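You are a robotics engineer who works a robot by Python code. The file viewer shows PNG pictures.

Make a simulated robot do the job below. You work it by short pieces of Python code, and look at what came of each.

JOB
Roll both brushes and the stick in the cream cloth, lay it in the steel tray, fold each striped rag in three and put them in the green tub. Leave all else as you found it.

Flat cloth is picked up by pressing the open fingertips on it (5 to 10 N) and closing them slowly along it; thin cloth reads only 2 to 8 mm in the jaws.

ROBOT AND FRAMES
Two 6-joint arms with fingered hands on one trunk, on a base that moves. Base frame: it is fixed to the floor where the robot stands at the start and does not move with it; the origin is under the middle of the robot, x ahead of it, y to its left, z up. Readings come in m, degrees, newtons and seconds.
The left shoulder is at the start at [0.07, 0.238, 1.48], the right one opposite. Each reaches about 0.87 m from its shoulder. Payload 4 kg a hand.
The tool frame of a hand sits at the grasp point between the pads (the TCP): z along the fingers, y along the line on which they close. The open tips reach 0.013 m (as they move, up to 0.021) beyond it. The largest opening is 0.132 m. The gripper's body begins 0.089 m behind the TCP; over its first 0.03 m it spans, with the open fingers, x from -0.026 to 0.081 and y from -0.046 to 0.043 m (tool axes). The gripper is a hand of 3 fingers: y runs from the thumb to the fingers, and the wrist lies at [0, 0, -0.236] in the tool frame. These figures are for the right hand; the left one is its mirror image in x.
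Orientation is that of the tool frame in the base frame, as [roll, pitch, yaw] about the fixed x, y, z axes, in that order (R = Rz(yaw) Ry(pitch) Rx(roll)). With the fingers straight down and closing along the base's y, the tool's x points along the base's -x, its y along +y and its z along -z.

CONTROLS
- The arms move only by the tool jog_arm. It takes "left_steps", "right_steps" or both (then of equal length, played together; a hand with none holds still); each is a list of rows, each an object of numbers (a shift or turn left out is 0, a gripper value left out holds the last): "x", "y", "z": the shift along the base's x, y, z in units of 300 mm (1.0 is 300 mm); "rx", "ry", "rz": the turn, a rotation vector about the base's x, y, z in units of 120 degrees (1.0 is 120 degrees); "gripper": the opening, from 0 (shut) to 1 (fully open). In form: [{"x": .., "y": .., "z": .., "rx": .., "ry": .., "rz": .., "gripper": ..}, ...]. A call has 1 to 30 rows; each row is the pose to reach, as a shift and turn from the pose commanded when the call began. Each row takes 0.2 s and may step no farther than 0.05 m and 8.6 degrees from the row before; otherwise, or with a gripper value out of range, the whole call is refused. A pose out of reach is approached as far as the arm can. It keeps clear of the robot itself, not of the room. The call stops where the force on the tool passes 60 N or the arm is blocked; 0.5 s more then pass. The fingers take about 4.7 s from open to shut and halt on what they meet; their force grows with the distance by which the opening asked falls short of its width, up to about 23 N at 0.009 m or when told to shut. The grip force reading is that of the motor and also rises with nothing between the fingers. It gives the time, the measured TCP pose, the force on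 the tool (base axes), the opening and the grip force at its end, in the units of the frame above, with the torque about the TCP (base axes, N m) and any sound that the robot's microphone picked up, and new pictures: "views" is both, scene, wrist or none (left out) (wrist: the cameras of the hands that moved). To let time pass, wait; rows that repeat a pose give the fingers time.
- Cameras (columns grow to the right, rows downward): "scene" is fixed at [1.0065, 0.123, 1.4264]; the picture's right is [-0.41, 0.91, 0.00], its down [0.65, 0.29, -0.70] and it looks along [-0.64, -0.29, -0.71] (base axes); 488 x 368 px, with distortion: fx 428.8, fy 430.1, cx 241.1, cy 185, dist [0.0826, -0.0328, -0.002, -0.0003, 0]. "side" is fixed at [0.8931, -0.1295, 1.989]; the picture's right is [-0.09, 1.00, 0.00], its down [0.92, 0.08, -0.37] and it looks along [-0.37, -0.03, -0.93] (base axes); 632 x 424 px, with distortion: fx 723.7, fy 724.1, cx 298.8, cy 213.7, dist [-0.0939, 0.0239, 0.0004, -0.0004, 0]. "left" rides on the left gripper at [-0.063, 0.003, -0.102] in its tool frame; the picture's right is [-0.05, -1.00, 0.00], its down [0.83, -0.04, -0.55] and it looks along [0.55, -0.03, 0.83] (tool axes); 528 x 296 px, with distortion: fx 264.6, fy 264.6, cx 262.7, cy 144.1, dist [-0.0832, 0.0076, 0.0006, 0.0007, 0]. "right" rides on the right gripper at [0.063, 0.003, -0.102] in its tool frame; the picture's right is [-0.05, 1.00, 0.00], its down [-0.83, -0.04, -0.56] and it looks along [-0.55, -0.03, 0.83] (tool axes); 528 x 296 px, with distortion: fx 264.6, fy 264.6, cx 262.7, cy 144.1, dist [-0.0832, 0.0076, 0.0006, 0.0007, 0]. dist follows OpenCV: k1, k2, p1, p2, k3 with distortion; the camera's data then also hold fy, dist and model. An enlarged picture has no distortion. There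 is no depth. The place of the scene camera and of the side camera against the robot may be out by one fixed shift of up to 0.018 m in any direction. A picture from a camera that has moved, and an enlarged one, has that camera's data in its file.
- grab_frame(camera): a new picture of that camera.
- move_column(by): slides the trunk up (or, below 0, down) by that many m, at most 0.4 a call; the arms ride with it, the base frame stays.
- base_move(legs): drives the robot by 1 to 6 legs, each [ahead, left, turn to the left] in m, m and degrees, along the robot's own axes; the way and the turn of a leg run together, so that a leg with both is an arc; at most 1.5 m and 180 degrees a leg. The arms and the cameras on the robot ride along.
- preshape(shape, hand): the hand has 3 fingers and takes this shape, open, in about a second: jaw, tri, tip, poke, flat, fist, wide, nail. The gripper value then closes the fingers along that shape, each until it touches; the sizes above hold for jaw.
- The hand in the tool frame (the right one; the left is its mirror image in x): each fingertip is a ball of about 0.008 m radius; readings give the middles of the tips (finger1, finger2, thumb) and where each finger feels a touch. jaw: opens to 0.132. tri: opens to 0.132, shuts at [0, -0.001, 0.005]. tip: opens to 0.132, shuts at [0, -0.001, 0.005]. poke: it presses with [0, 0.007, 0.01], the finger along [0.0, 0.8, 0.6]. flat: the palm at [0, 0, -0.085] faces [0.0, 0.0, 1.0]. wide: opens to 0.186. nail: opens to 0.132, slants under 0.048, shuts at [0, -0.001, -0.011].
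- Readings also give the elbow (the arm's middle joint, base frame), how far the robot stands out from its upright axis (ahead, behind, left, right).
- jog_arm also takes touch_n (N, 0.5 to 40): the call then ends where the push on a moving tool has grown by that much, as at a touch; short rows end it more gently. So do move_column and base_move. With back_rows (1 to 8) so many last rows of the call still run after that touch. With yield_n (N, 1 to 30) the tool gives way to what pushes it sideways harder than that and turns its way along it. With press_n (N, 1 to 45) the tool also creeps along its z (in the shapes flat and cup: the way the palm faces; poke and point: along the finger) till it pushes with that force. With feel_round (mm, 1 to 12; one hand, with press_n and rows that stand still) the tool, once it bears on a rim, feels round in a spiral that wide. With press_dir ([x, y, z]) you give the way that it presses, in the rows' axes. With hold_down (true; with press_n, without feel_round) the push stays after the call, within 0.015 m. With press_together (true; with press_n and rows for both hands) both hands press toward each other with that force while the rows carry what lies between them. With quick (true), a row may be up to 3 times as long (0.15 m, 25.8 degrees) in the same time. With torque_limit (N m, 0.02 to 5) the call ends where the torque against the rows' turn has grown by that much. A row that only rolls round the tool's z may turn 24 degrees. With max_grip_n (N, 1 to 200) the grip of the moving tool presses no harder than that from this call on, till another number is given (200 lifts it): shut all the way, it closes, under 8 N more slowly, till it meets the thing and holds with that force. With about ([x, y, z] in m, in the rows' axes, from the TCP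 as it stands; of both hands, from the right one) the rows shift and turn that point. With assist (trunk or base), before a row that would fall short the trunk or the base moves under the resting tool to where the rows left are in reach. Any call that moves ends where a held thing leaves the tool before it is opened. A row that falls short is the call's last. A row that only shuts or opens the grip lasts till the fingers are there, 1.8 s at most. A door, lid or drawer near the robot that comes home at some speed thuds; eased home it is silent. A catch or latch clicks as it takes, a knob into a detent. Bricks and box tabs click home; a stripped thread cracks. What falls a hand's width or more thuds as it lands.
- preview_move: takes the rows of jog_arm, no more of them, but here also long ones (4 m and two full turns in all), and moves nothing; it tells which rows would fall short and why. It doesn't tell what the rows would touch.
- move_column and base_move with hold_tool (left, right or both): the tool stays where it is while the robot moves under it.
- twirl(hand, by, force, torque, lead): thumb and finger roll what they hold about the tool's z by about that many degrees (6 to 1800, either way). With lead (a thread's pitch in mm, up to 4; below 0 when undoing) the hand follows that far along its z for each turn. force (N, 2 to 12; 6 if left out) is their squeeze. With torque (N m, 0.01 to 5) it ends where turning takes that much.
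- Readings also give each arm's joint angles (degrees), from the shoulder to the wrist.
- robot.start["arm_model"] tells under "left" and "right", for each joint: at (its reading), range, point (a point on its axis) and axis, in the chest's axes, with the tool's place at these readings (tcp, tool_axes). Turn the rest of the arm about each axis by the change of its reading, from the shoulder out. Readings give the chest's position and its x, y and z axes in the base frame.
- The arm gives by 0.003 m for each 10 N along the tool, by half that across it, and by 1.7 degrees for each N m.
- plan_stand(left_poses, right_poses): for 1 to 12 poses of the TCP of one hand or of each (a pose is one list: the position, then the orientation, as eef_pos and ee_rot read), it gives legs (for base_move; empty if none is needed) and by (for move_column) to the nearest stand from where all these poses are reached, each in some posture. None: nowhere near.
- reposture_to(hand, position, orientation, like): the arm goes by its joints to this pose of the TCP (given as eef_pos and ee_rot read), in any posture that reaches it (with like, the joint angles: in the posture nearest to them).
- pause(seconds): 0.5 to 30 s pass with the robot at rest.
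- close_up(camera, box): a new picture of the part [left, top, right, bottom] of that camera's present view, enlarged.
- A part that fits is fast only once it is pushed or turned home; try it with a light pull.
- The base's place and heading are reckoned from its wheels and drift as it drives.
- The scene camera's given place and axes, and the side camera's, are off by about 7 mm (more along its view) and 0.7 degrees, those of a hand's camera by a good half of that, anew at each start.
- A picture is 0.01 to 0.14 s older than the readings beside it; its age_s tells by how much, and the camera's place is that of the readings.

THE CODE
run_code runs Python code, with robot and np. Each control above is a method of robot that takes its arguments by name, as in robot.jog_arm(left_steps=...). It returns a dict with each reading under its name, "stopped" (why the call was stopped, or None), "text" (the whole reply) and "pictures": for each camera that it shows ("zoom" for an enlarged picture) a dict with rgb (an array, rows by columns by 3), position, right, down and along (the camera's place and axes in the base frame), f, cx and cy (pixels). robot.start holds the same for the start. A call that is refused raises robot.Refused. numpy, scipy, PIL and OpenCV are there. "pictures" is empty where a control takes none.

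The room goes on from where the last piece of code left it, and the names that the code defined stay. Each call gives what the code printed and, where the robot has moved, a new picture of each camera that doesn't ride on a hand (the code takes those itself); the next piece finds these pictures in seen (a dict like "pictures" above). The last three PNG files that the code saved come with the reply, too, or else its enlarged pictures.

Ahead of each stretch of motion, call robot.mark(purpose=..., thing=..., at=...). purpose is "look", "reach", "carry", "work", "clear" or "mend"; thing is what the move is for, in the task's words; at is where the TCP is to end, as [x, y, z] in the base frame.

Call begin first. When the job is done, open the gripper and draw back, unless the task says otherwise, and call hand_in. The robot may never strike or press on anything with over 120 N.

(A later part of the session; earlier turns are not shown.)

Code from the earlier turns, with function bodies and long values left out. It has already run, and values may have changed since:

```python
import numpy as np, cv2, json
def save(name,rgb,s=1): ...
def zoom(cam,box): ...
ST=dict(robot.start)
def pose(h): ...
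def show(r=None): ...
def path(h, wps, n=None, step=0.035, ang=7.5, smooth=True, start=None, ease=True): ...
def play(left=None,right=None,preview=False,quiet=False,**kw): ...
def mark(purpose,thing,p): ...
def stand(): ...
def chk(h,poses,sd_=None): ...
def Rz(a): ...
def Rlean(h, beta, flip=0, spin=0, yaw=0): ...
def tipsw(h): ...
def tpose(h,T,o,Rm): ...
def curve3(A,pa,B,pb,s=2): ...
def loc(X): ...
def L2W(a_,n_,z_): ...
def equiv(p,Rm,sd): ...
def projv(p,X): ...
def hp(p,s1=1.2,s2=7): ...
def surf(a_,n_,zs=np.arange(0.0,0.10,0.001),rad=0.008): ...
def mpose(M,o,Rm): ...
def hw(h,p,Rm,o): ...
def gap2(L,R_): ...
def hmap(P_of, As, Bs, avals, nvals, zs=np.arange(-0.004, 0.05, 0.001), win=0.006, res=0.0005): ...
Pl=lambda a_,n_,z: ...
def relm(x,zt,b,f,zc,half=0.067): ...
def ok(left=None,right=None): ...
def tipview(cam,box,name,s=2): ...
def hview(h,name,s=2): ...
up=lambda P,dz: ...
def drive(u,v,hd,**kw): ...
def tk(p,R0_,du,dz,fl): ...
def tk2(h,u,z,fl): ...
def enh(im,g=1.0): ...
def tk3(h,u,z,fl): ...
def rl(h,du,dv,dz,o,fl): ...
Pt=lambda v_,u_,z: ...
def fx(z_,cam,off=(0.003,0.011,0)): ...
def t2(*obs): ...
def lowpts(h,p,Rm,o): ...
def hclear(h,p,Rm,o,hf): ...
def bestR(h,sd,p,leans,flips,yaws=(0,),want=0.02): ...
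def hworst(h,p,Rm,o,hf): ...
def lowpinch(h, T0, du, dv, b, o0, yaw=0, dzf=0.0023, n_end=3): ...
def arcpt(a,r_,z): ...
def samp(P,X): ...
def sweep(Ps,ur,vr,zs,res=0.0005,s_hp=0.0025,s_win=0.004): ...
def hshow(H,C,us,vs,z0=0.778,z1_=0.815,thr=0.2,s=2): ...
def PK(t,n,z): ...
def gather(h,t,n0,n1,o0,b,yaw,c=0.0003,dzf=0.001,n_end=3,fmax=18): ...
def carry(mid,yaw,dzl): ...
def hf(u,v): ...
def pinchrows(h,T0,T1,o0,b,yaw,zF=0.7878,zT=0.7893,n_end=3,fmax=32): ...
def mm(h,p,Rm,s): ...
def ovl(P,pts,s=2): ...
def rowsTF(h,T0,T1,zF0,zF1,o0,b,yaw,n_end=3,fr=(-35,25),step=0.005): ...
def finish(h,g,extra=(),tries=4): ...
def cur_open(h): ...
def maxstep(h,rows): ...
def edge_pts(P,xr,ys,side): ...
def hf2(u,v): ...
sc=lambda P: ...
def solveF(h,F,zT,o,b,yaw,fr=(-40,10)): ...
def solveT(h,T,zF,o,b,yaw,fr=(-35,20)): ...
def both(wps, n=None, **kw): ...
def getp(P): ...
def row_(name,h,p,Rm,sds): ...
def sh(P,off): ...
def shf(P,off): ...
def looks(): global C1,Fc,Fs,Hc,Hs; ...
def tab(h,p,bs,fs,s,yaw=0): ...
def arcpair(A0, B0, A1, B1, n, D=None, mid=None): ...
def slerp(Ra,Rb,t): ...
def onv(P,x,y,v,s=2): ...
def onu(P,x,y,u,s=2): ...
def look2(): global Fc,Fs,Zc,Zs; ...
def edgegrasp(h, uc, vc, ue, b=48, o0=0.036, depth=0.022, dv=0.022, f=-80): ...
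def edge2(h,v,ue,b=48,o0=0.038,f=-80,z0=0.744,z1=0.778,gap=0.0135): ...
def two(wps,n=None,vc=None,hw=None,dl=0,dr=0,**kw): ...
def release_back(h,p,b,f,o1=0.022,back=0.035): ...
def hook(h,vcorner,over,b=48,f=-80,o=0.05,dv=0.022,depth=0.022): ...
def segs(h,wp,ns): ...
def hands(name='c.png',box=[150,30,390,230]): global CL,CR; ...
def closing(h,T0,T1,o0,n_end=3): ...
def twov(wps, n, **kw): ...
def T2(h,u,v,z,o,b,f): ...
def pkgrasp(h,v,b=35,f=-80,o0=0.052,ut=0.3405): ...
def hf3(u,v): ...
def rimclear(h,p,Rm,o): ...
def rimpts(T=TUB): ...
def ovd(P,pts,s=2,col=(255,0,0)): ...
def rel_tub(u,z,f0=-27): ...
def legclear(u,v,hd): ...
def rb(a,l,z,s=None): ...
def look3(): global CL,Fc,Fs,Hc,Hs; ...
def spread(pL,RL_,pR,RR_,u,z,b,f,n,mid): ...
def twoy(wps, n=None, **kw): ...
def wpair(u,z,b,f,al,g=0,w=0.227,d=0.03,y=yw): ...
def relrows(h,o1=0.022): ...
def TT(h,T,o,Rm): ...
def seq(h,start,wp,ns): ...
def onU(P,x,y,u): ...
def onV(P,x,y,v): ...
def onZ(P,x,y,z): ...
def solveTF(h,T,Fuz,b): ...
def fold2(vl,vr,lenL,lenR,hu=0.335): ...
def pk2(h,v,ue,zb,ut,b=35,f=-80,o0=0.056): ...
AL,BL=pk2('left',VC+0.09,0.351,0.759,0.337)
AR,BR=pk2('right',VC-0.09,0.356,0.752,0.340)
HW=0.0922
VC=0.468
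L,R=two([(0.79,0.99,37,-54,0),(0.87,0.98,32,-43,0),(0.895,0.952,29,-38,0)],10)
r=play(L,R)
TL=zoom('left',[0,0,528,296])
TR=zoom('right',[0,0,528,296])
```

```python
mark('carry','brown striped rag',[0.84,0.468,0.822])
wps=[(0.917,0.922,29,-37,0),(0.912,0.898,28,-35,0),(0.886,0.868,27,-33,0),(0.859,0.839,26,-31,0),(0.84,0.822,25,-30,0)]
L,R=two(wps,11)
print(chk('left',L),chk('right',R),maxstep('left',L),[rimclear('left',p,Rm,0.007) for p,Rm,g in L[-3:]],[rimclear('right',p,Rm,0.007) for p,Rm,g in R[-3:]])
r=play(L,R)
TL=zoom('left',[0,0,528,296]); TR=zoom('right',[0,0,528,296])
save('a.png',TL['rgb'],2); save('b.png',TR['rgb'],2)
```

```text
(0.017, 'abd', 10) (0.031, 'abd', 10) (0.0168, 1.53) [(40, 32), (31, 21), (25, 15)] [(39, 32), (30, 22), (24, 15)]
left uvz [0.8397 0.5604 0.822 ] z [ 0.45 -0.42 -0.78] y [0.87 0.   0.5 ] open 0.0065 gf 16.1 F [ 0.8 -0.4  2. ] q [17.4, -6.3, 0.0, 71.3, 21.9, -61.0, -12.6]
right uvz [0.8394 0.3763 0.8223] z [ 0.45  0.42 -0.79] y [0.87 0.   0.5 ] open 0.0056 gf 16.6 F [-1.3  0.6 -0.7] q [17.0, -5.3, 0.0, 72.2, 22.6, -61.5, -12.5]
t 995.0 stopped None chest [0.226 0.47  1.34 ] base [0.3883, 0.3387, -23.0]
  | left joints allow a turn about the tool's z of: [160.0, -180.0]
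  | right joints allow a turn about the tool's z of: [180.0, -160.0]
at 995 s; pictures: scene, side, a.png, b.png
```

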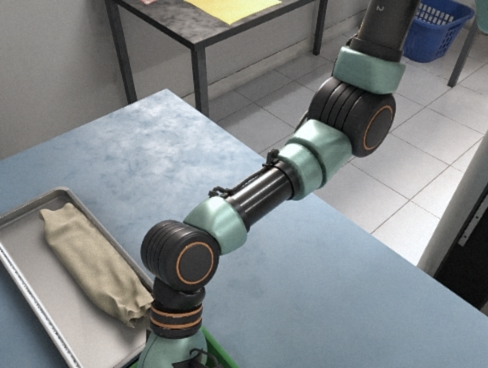

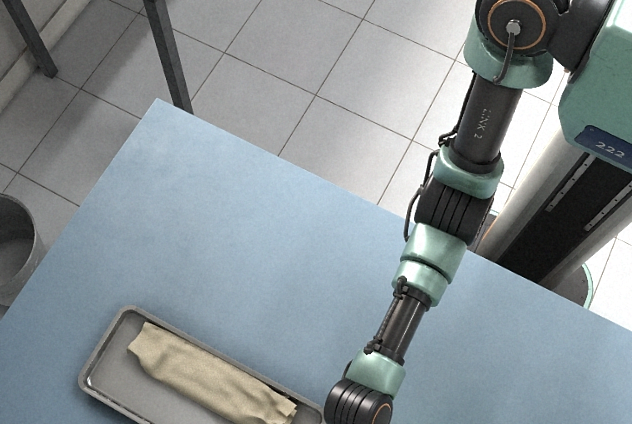

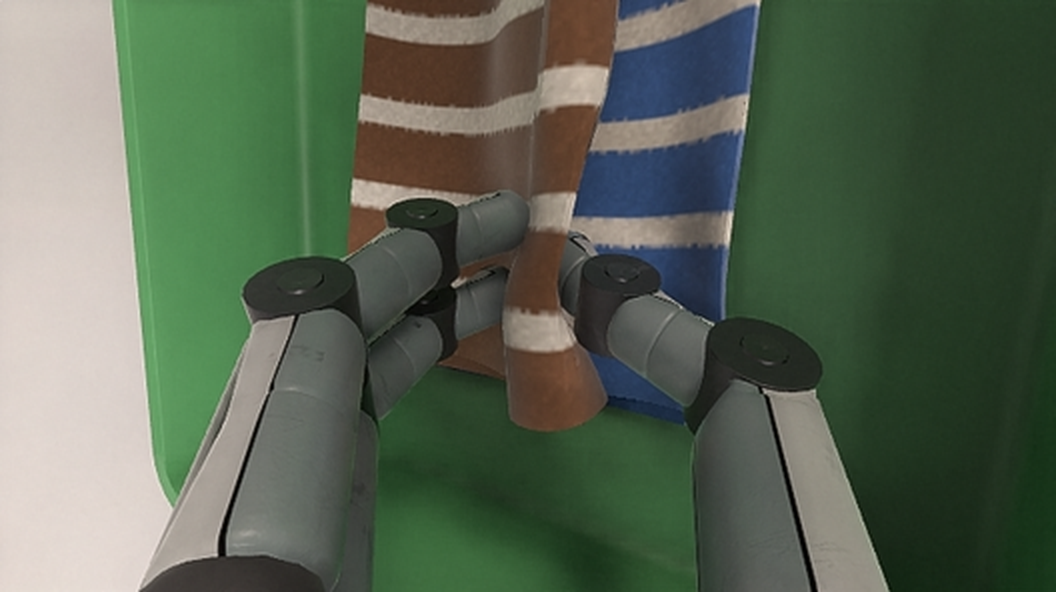

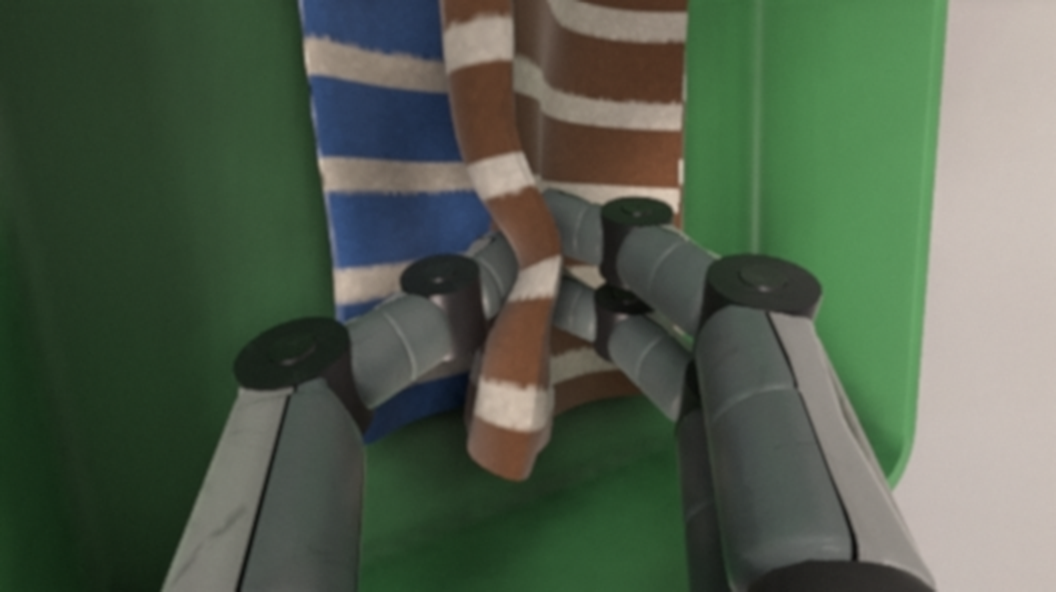

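```python
def rel_tub2(u,z,f0=-30,o0=0.006):
    return [(u-0.003,z+0.002,25,f0+1,(o0+0.005)/.132),(u-0.006,z+0.004,25,f0+3,(o0+0.010)/.132),(u-0.010,z+0.007,25,f0+5,(o0+0.015)/.132),(u-0.015,z+0.012,25,f0+7,(o0+0.02)/.132),(u-0.021,z+0.019,26,f0+8,0.029/.132),(u-0.028,z+0.03,27,f0+8,0.031/.132),(u-0.034,z+0.05,29,f0+8,0.032/.132),(u-0.04,z+0.078,32,f0+7,0.032/.132),(u-0.045,z+0.105,35,f0+6,0.032/.132),(u-0.05,z+0.128,37,f0+5,0.032/.132)]
wps=rel_tub2(0.84,0.822)
L=[(np.array([u,VC+HW,z]),Rlean('left',b,f),g) for u,z,b,f,g in wps]; R=[(np.array([u,VC-HW,z]),Rlean('right',b,f),g) for u,z,b,f,g in wps]
print(chk('left',L),chk('right',R),maxstep('left',L),[rimclear('left',p,Rm,g*.132) for p,Rm,g in L])
mark('clear','brown striped rag',[0.79,0.468,0.95])
r=play(L,R)
TL=zoom('left',[0,0,528,296]); TR=zoom('right',[0,0,528,296])
save('a.png',TL['rgb'],2); save('b.png',TR['rgb'],2)
```

```text
(0.017, 'abd', 0) (0.031, 'abd', 0) (0.0286, 3.16) [(28, 16), (28, 17), (25, 20), (20, 24), (15, 31), (14, 42), (26, 62), (46, 89), (63, 116), (81, 139)]
left uvz [0.7904 0.5601 0.9504] z [ 0.34 -0.6  -0.73] y [ 0.91 -0.    0.42] open 0.0316 gf 0.1 F [0.8 0.9 2.5] q [15.0, -1.5, 0.0, 96.1, 35.6, -87.2, -3.0]
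right uvz [0.7903 0.375  0.9503] z [ 0.34  0.6  -0.72] y [ 0.91 -0.    0.42] open 0.0322 gf 0.0 F [-1.4 -1.1  0. ] q [14.5, 0.4, 0.0, 96.7, 37.4, -86.7, -2.0]
t 997.8 stopped None chest [0.226 0.47  1.34 ] base [0.3883, 0.3387, -23.0]
  | left joints allow a turn about the tool's z of: [170.0, -170.0]
  | right joints allow a turn about the tool's z of: [170.0, -170.0]
at 998 s; pictures: scene, side, a.png, b.png
```

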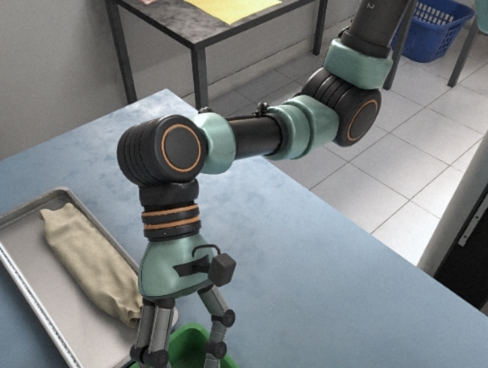

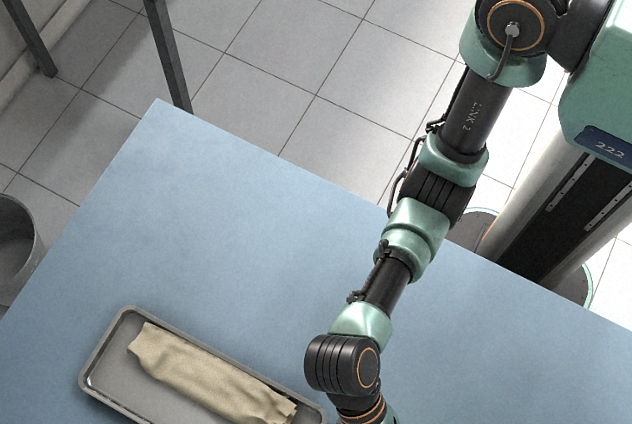

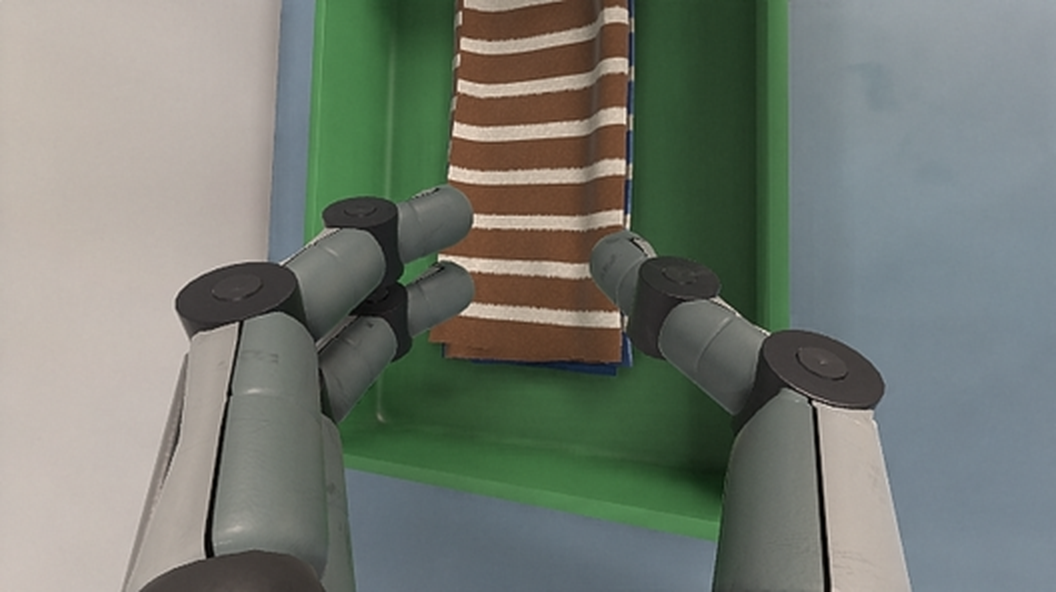

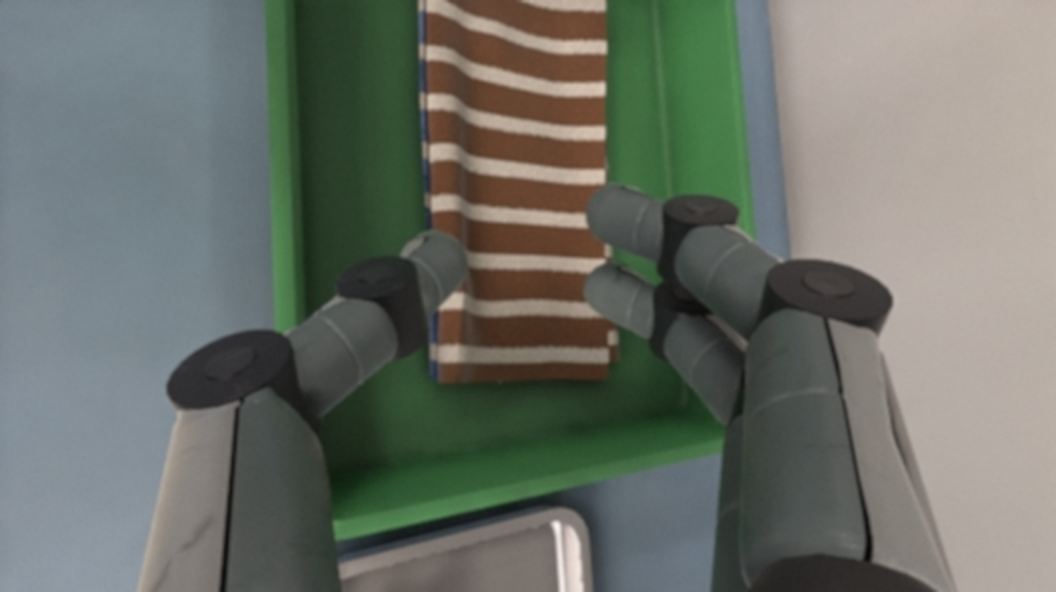

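```python
mark('reach','red striped rag',[0.60,0.91,0.95])
r=drive(0.04,0.80,20)
TL=zoom('left',[0,0,528,296]); TR=zoom('right',[0,0,528,296])
save('a.png',TL['rgb'],2); save('b.png',TR['rgb'],2)
```

```text
left uvz [0.5406 1.0842 0.9505] z [ 0.52 -0.45 -0.73] y [0.85 0.3  0.42] open 0.0316 gf 0.0 F [0.6 1.2 2.4] q [14.9, -1.4, 0.0, 96.2, 35.6, -87.2, -3.0]
right uvz [0.6032 0.9098 0.95  ] z [ 0.11  0.68 -0.72] y [0.85 0.3  0.42] open 0.0322 gf 0.0 F [-1.2 -1.3 -0.3] q [14.4, 0.3, 0.0, 96.6, 37.3, -86.6, -2.0]
t 1000.7 stopped None chest [0.04  0.809 1.34 ] base [0.3554, 0.7276, -3.7]
at 1001 s; pictures: scene, side, a.png, b.png
```

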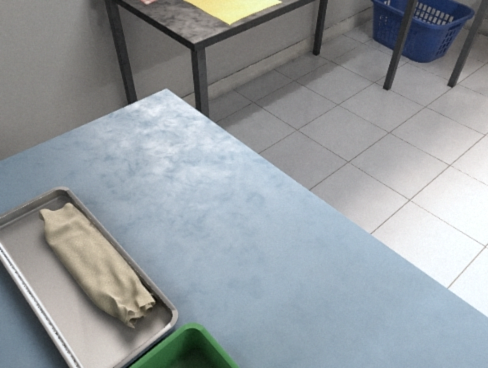

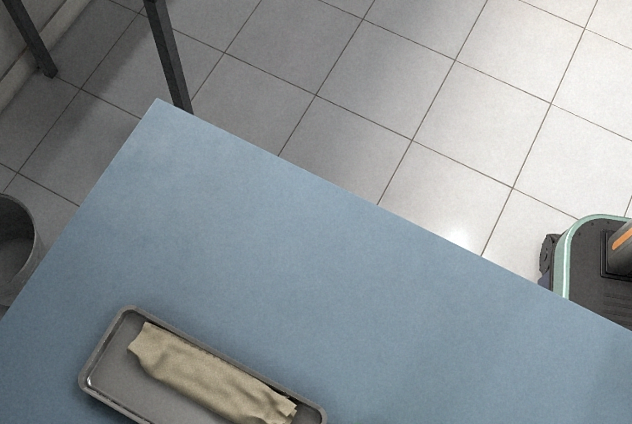

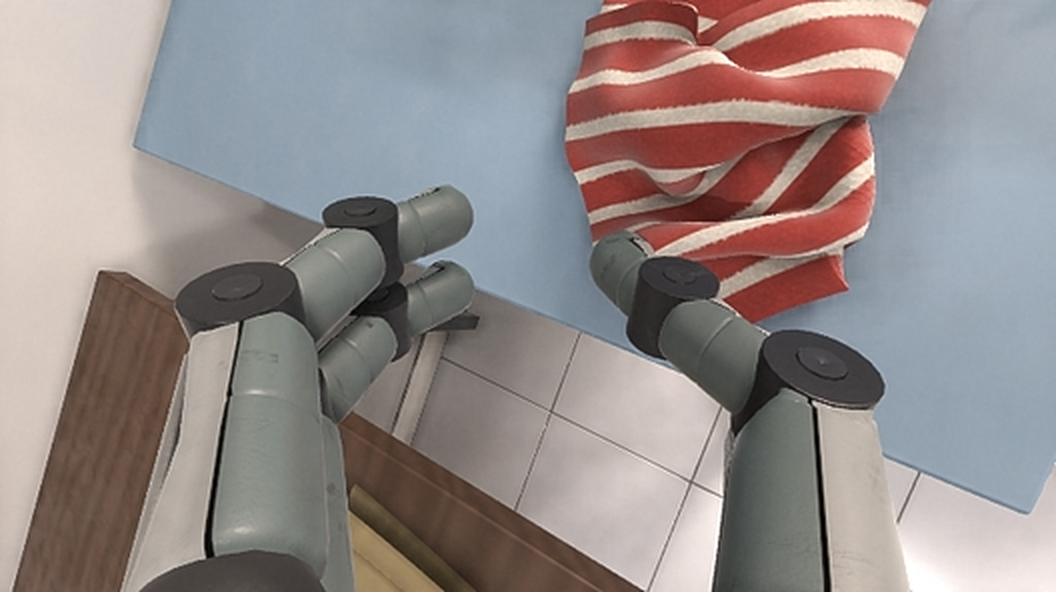

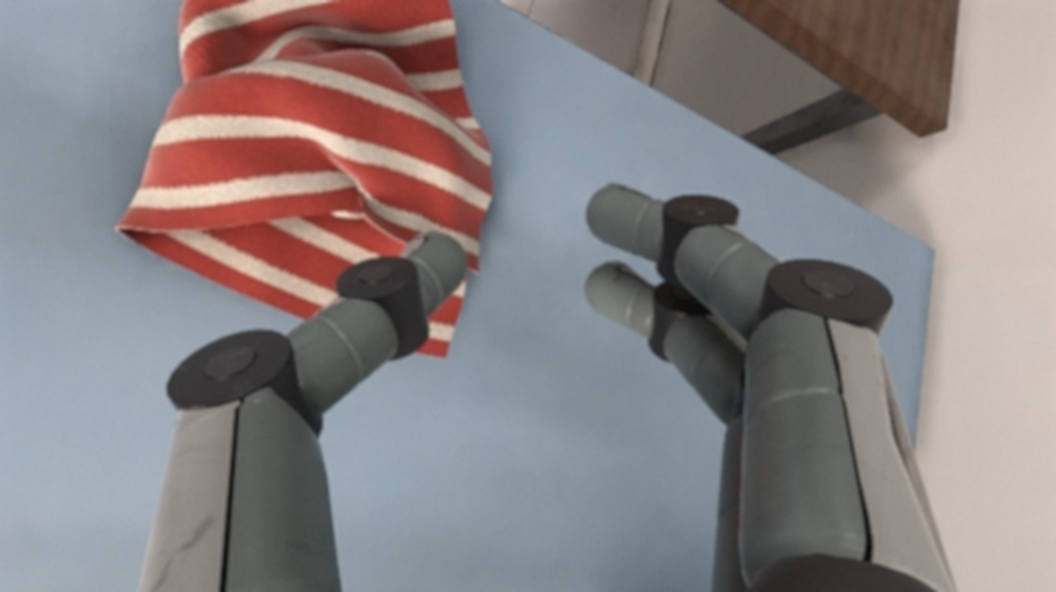

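```python
RLa=zoom('left',[265,0,455,170]); RRa=zoom('right',[110,0,280,185]); RRb=zoom('right',[165,70,275,150])
save('a.png',RLa['rgb'],2); save('b.png',RRa['rgb'],2); save('c.png',RRb['rgb'],2)
TL_r,TR_r=TL,TR
print('C1',t2((TL,586,19),(TR,479,272)))
print('flat',onZ(TR,447,358,0.782),'left flat side',onZ(TL,847,290,0.782))
print('table corner',onZ(TL,1030,515,0.78),onZ(TL,135,146,0.78),onZ(TR,934,250,0.78),'left edge',onZ(TL,580,331,0.78),onZ(TR,640,80,0.78))
```

```text
C1 (array([0.6296, 0.9361, 0.7962]), array([0.0009, 0.0009]))
flat [0.631  0.8833 0.782 ] left flat side [0.4456 1.0432 0.782 ]
table corner [0.3491 1.1122 0.78  ] [1.0917 1.1208 0.78  ] [1.097  1.1282 0.78  ] left edge [0.5671 1.1156 0.78  ] [0.7106 1.1216 0.78  ]
at 1001 s; pictures: a.png, b.png, c.png
```

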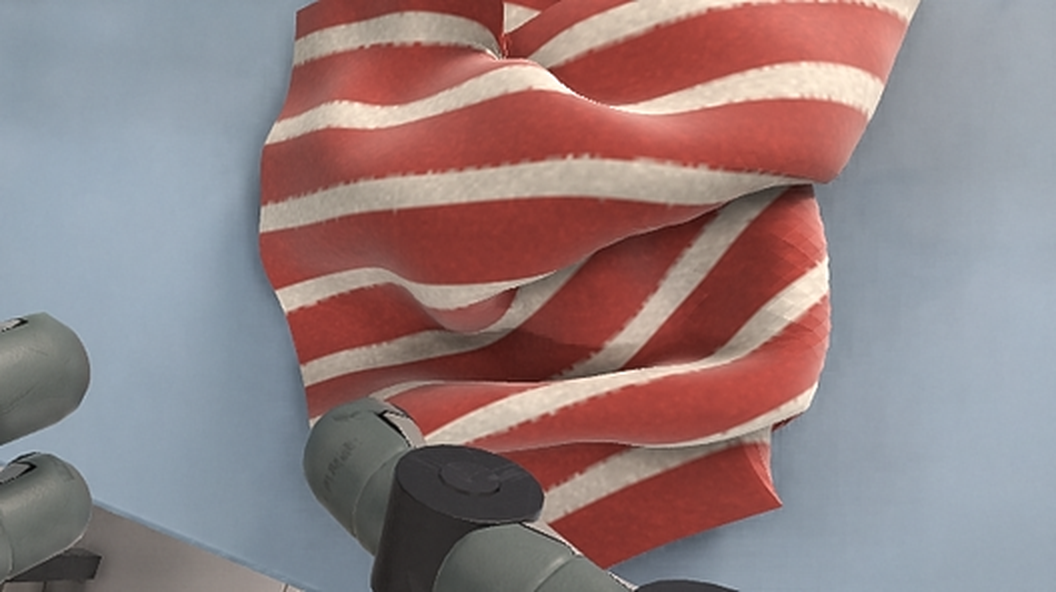

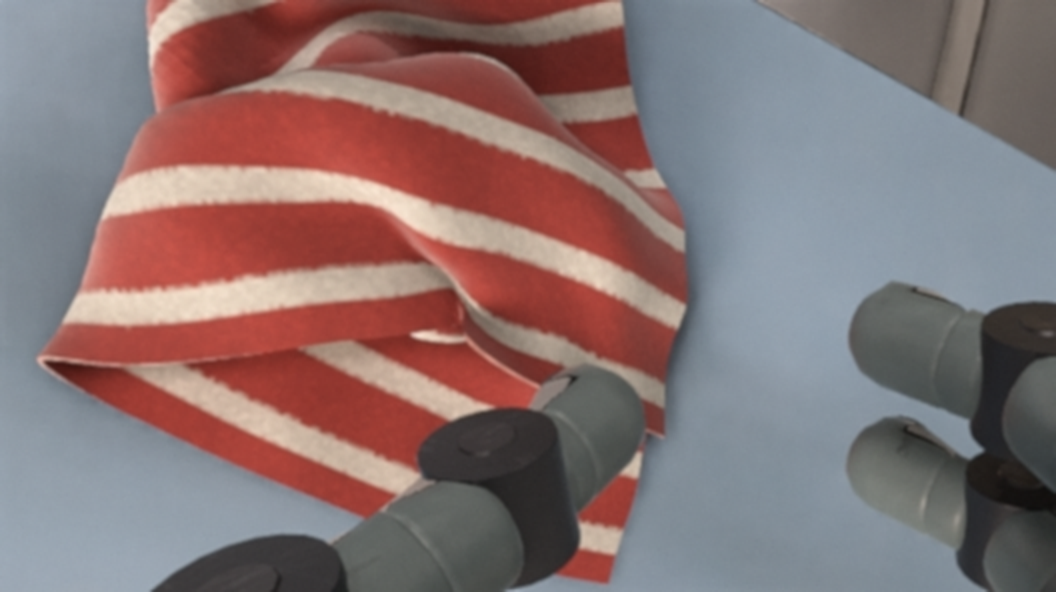

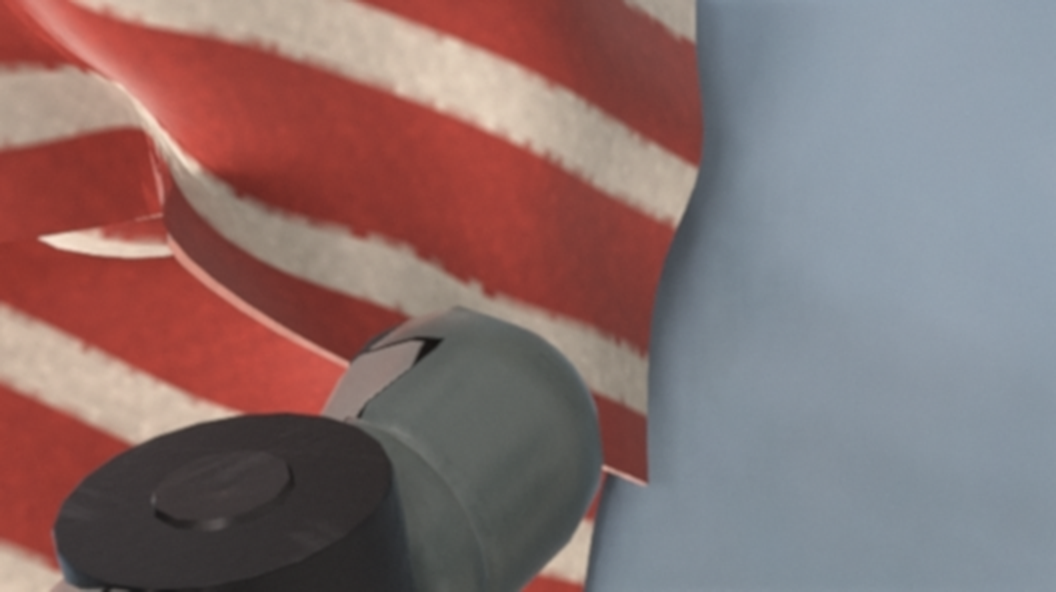

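```python
show()
pl_=[(298,12),(296,38),(293,66),(275,120),(265,146),(260,206),(260,233),(277,292),(286,313),(301,366),(305,386),(310,420)]
pr_=[(664,437),(665,408),(665,385),(679,328),(686,303),(686,252),(684,229),(666,188),(655,168),(637,115),(632,86),(624,25)]
for a,b in zip(pl_,pr_): print(t2((RLa,*a),(RRa,*b)))
print('buckle',t2((RLa,497,55),(RRa,455,287)),t2((TL,697,10),(RRa,468,340)))
print('bottom far edge',[onZ(RRa,x,y,0.782) for x,y in [(610,582),(645,440)]])
print('long edge',curve3(RRb,[(170,235),(230,293),(345,365),(605,467),(647,484)],TL,[(697,10),(680,3),(650,1),(620,7),(586,19)]).round(4))
```

```text
left uvz [0.5406 1.0842 0.9505] z [ 0.52 -0.45 -0.73] y [0.85 0.3  0.42] open 0.0316 gf 0.0 F [0.6 1.2 2.4] q [14.9, -1.4, 0.0, 96.2, 35.6, -87.2, -3.0]
right uvz [0.6032 0.9098 0.95  ] z [ 0.11  0.68 -0.72] y [0.85 0.3  0.42] open 0.0322 gf 0.0 F [-1.2 -1.3 -0.3] q [14.4, 0.3, 0.0, 96.6, 37.3, -86.6, -2.0]
t 1000.7 stopped None chest [0.04  0.809 1.34 ] base [0.3554, 0.7276, -3.7]
(array([0.6303, 0.9359, 0.7935]), array([0.0008, 0.0008]))
(array([0.6271, 0.9453, 0.7951]), array([0.001, 0.001]))
(array([0.6253, 0.9535, 0.7932]), array([0.0008, 0.0008]))
(array([0.623 , 0.9735, 0.7968]), array([0.0009, 0.0009]))
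(array([0.6227, 0.9827, 0.7977]), array([0.0008, 0.0008]))
(array([0.6179, 1.0012, 0.7951]), array([0.0006, 0.0006]))
(array([0.615 , 1.0095, 0.7939]), array([0.0006, 0.0006]))
(array([0.6056, 1.025 , 0.7855]), array([0.0008, 0.0008]))
(array([0.6   , 1.0307, 0.7848]), array([0.0006, 0.0006]))
(array([0.5879, 1.0462, 0.7854]), array([0.0005, 0.0005]))
(array([0.5825, 1.0526, 0.7903]), array([0.0005, 0.0005]))
(array([0.5726, 1.0633, 0.8036]), array([0.0005, 0.0005]))
buckle (array([0.5536, 0.9525, 0.8173]), array([0.001, 0.001])) (array([0.5598, 0.9377, 0.8204]), array([0.0011, 0.0011]))
bottom far edge [array([0.6309, 0.8838, 0.782 ]), array([0.6277, 0.9352, 0.782 ])]
long edge [[0.5594 0.9389 0.8237 0.    ]
 [0.568  0.9355 0.8213 0.    ]
 [0.5837 0.9329 0.8163 0.    ]
 [0.6231 0.9354 0.7992 0.0001]
 [0.6299 0.9357 0.7955 0.0008]]
at 1001 s; pictures: none, as the robot has not moved
```

```python
def mpose(M,o,Rm): return np.array(M)-Rm@np.array([0,0.008+o/2,0.005])
flat=lambda u,v: np.full(np.shape(u),0.782)
S=stand()
for psi in (-70,-78,-85):
  for f in (30,38,45):
    Rm=Rz(psi)@Rlean('right',0,f); out=[]
    for M,o in (([0.614,0.912,0.797],0.04),([0.607,0.956,0.7945],0.03),([0.607,0.956,0.798],0.0)):
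        p=mpose(M,o,Rm); out.append((mm('right',p,Rm,S),round(hclear('right',p,Rm,o,flat)*1000,1),(p-tpose('right',np.zeros(3),o,Rm)).round(3).tolist()))
    print(psi,f,out)
```

```text
-70 30 [('  28f', np.float64(5.5), [0.597, 0.958, 0.826]), ('  14f', np.float64(3.0), [0.593, 0.994, 0.819]), ('  13f', np.float64(6.5), [0.602, 0.969, 0.807])]
-70 38 [('  20f', np.float64(5.5), [0.599, 0.954, 0.833]), ('   8f', np.float64(3.0), [0.595, 0.99, 0.824]), ('   6f', np.float64(6.5), [0.603, 0.968, 0.809])]
-70 45 [('  11f', np.float64(5.5), [0.6, 0.949, 0.838]), ('   0f', np.float64(3.0), [0.596, 0.987, 0.828]), ('  -4f', np.float64(6.5), [0.603, 0.967, 0.811])]
-78 30 [('  39f', np.float64(5.5), [0.604, 0.96, 0.826]), ('  26f', np.float64(3.0), [0.599, 0.995, 0.819]), ('  26f', np.float64(6.5), [0.604, 0.97, 0.807])]
-78 38 [('  35f', np.float64(5.5), [0.605, 0.955, 0.833]), ('  23f', np.float64(3.0), [0.599, 0.992, 0.824]), ('  22f', np.float64(6.5), [0.604, 0.969, 0.809])]
-78 45 [('  28f', np.float64(5.5), [0.606, 0.951, 0.838]), ('  18f', np.float64(3.0), [0.6, 0.988, 0.828]), ('  15f', np.float64(6.5), [0.605, 0.967, 0.811])]
-85 30 [('  47a', np.float64(5.5), [0.61, 0.961, 0.826]), ('  25a', np.float64(3.0), [0.603, 0.996, 0.819]), ('  32a', np.float64(6.5), [0.606, 0.97, 0.807])]
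-85 38 [('  47f', np.float64(5.5), [0.61, 0.956, 0.833]), ('  36f', np.float64(3.0), [0.604, 0.992, 0.824]), ('  36f', np.float64(6.5), [0.606, 0.969, 0.809])]
-85 45 [('  43f', np.float64(5.5), [0.611, 0.951, 0.838]), ('  32f', np.float64(3.0), [0.604, 0.988, 0.828]), ('  30f', np.float64(6.5), [0.606, 0.967, 0.811])]
at 1001 s; pictures: none, as the robot has not moved
```

```python
Rp=Rz(-80)@Rlean('right',0,40); o0=0.04
p0=mpose([0.613,0.910,0.799],o0,Rp)
R=path('right',[(np.array([0.607,0.915,0.90]),Rz(-40)@Rlean('right',22,18),o0/.132),(p0+[0,-0.003,0.03],Rp,o0/.132),(p0,Rp,o0/.132)],17)
print(chk('right',R),maxstep('right',R),[round(hclear('right',p,Rm,o0,flat)*1000) for p,Rm,g in R])
mark('reach','red striped rag',p0)
r=play(right=R); print(tipsw('right').round(4))
CR=zoom('right',[150,30,390,230]); CL=zoom('left',[265,0,400,100]); save('a.png',CR['rgb'],2); save('b.png',CL['rgb'],2)
```

```text
(0.029, 'abd', 7) (0.0179, 7.6) [140, 138, 135, 132, 126, 119, 112, 105, 99, 92, 83, 73, 63, 53, 42, 25, 8]
left uvz [0.5414 1.0837 0.9503] z [ 0.52 -0.45 -0.73] y [0.85 0.3  0.42] open 0.0316 gf 0.2 F [0.7 0.9 2.7] q [14.9, -1.4, 0.0, 96.2, 35.6, -87.2, -3.0]
right uvz [0.6112 0.9274 0.8205] z [-0.11  0.63 -0.77] y [ 0.13 -0.75 -0.64] open 0.04 gf 0.1 F [-0.7 -1.7  0.5] q [26.7, -0.6, 0.0, 57.1, 39.7, -78.6, 93.9]
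t 1004.5 stopped None chest [0.041 0.808 1.34 ] base [0.3554, 0.7277, -3.7]
  | right joints allow a turn about the tool's z of: [70.0, -260.0]
[[0.6263 0.9117 0.7993]
 [0.6026 0.9073 0.7986]
 [0.6065 0.9514 0.8359]]
at 1004 s; pictures: scene, side, a.png, b.png
```

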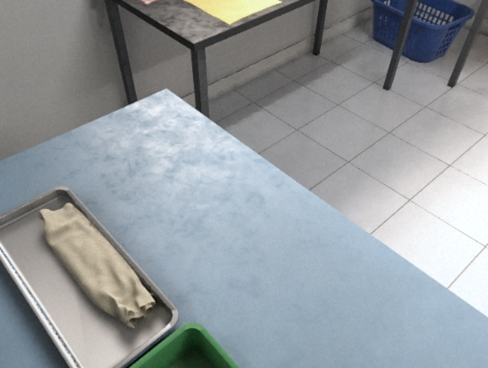

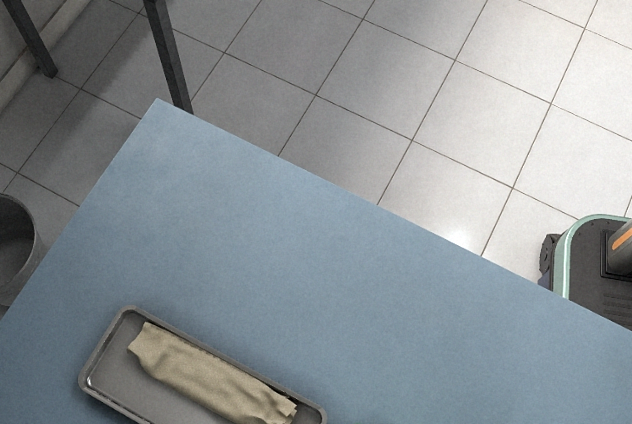

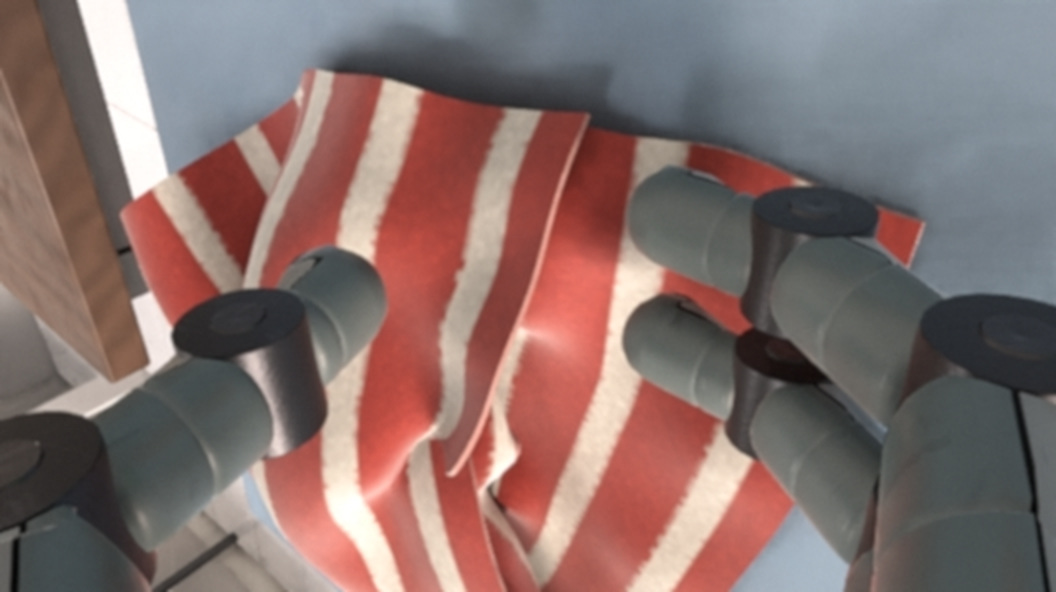

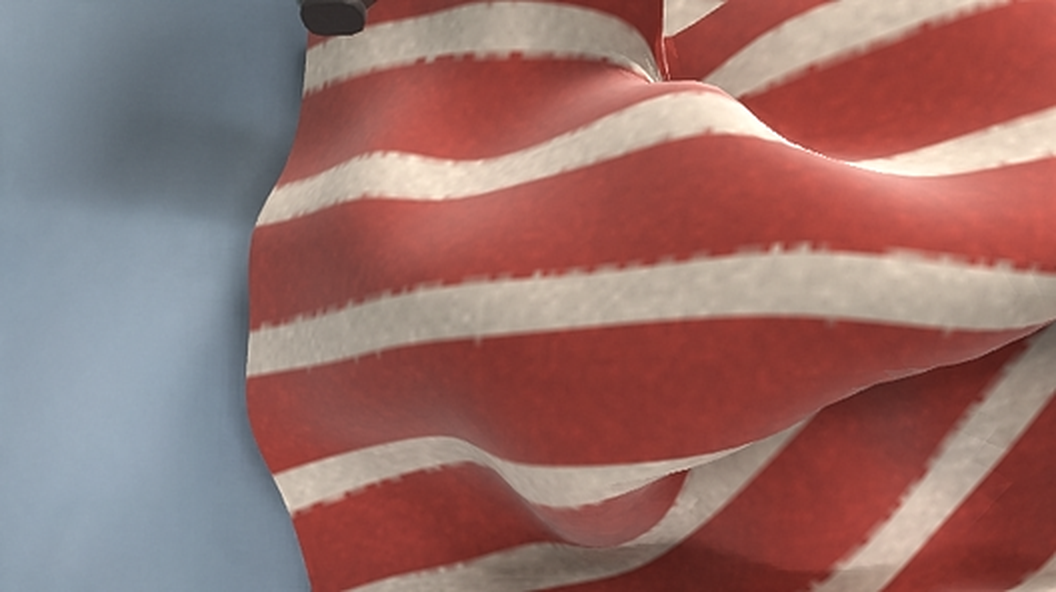

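```python
RRc=zoom('right',[215,40,325,190]); save('a.png',RRc['rgb'],2)
print('C1',t2((CR,589,115),(RRb,647,484)),t2((CR,589,115),(RLa,298,12)))
print('long edge',curve3(CR,[(589,115),(560,195),(535,280),(510,350),(485,415),(450,474)],RRb,[(647,484),(605,467),(345,365),(230,293),(170,235)]).round(4))
print('bottom stripe2 left border',curve3(CR,[(612,330),(598,385),(565,465),(535,545)],RRa,[(490,408),(440,385),(390,362),(345,341)]).round(4))
print('far edge',[onZ(CR,x,y,0.782) for x,y in [(922,220),(690,143),(636,138),(590,127)]])
print('sliver',curve3(CR,[(513,440),(517,458),(500,478)],RRb,[(170,256),(130,257),(85,254),(42,240)]).round(4))
```

```text
C1 (array([0.6317, 0.9366, 0.7905]), array([0.0004, 0.0004])) (array([0.6313, 0.9352, 0.7912]), array([0.0009, 0.0009]))
long edge [[0.6307 0.9374 0.7887 0.    ]
 [0.6183 0.9363 0.7959 0.    ]
 [0.603  0.9355 0.8013 0.    ]
 [0.5906 0.9345 0.8082 0.    ]
 [0.5756 0.9356 0.8127 0.    ]
 [0.5679 0.9346 0.8237 0.0002]]
bottom stripe2 left border [[0.5753 0.9309 0.7719 0.0016]
 [0.5663 0.9288 0.7803 0.    ]
 [0.5406 0.9308 0.7848 0.    ]
 [0.53   0.9273 0.8017 0.0018]]
far edge [array([0.6317, 0.8829, 0.782 ]), array([0.6295, 0.9208, 0.782 ]), array([0.6267, 0.931 , 0.782 ]), array([0.6252, 0.9408, 0.782 ])]
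sliver [[0.5517 0.9395 0.7959 0.    ]
 [0.5452 0.9389 0.7948 0.0003]
 [0.5458 0.9374 0.8027 0.0001]]
at 1004 s; pictures: a.png
```

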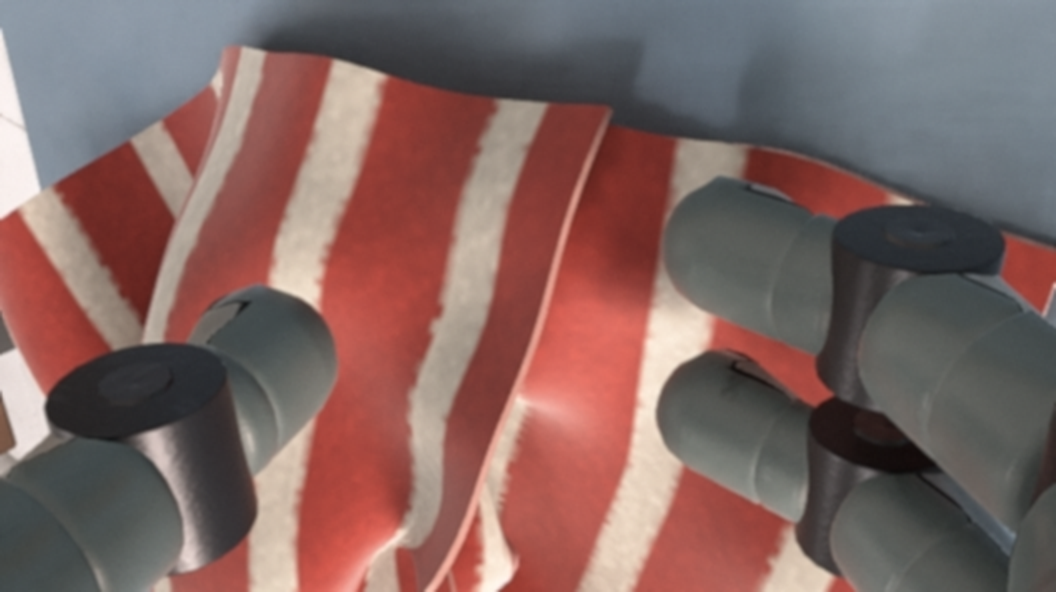

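```python
Rp=Rz(-80)@Rlean('right',-5,40)
wp=[(mpose([0.601,0.918,0.7935],0.04,Rp),Rp,0.04/.132),(mpose([0.600,0.940,0.7935],0.034,Rp),Rp,0.034/.132),(mpose([0.606,0.953,0.796],0.028,Rp),Rp,0.028/.132)]
R=seq('right',pose('right')+(0.04/.132,),wp,[2,3,3])
print(chk('right',R),maxstep('right',R),[round(hclear('right',p,Rm,g*.132,flat)*1000,1) for p,Rm,g in R])
mark('reach','red striped rag',R[-1][0])
r=play(right=R); print(tipsw('right').round(4))
CR=zoom('right',[170,30,370,210]); CL=zoom('left',[265,0,400,100]); save('a.png',CR['rgb'],2); save('b.png',CL['rgb'],2)
```

```text
(0.012, 'far', 7) (0.0082, 2.46) [np.float64(4.2), np.float64(1.2), np.float64(1.2), np.float64(1.2), np.float64(1.2), np.float64(2.0), np.float64(2.9), np.float64(3.7)]
left uvz [0.5412 1.0836 0.9504] z [ 0.52 -0.45 -0.73] y [0.85 0.3  0.42] open 0.0316 gf 0.0 F [0.8 1.  2.7] q [14.9, -1.4, 0.0, 96.3, 35.6, -87.2, -3.0]
right uvz [0.6038 0.9669 0.8143] z [-0.19  0.62 -0.76] y [ 0.13 -0.75 -0.64] open 0.0288 gf 0.1 F [-0.6 -1.9  0.4] q [34.6, -4.2, 0.0, 42.9, 37.9, -76.7, 91.8]
t 1006.6 stopped None chest [0.041 0.808 1.34 ] base [0.3554, 0.7276, -3.7]
  | right joints allow a turn about the tool's z of: [80.0, -260.0]
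[[0.6174 0.9567 0.7957]
 [0.594  0.9504 0.7978]
 [0.6002 0.9865 0.8263]]
at 1007 s; pictures: scene, side, a.png, b.png
```

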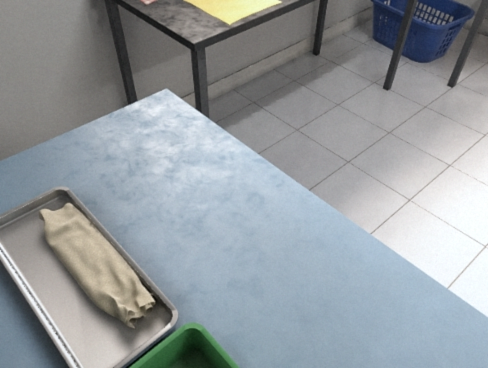

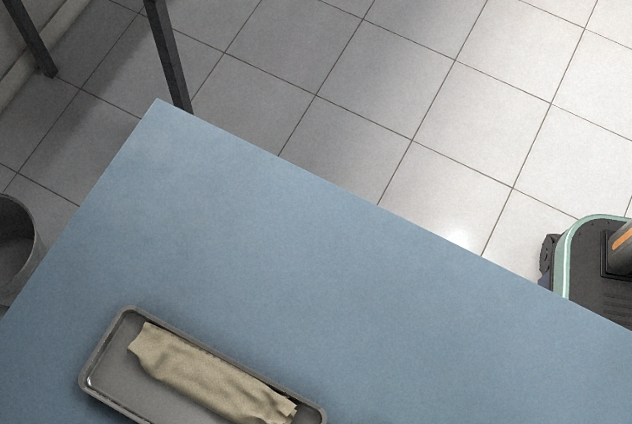

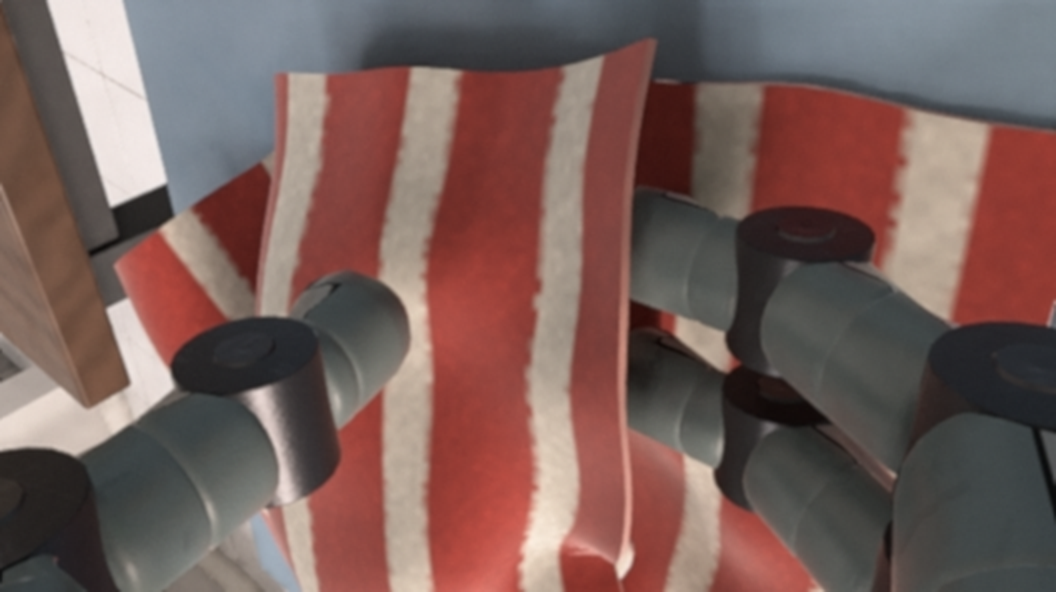

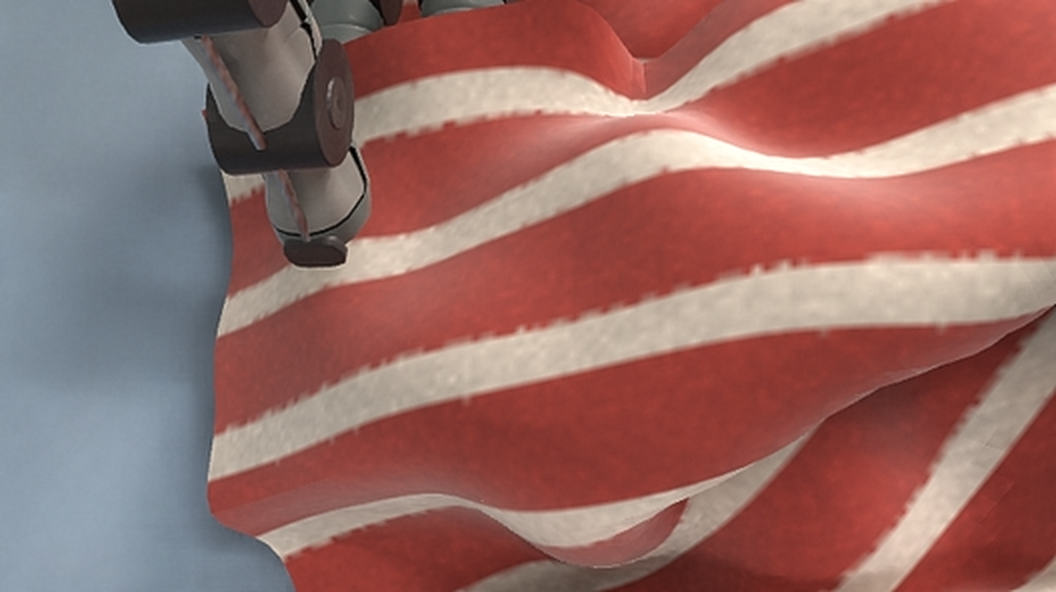

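```python
CL2=zoom('left',[285,0,365,45]); CR2=zoom('right',[235,45,335,185])
save('a.png',ovl(CR2,tipsw('right').tolist())); save('b.png',ovl(CL2,tipsw('right').tolist()))
print('s1 ends',t2((CR,560,68),(CL,228,203)),t2((CR,605,57),(CL,222,176)),'s2',t2((CR,460,70),(CL,226,297)),t2((CR,410,68),(CL,218,338)))
print('long edge',curve3(CR,[(632,200),(629,300),(627,380),(628,480)],CL,[(345,44),(400,24),(450,12),(520,0),(585,5),(640,60)]).round(4))
```

```text
s1 ends (array([0.6329, 0.9773, 0.7924]), array([0.0009, 0.0009])) (array([0.6364, 0.9717, 0.7912]), array([0.0005, 0.0005])) s2 (array([0.6261, 0.9953, 0.7924]), array([0.0008, 0.0008])) (array([0.6238, 1.004 , 0.7942]), array([0.0009, 0.0009]))
long edge [[0.6204 0.9531 0.8012 0.0076]
 [0.6142 0.9516 0.8066 0.002 ]
 [0.6064 0.9489 0.8102 0.    ]
 [0.5913 0.944  0.8123 0.    ]]
at 1007 s; pictures: a.png, b.png
```

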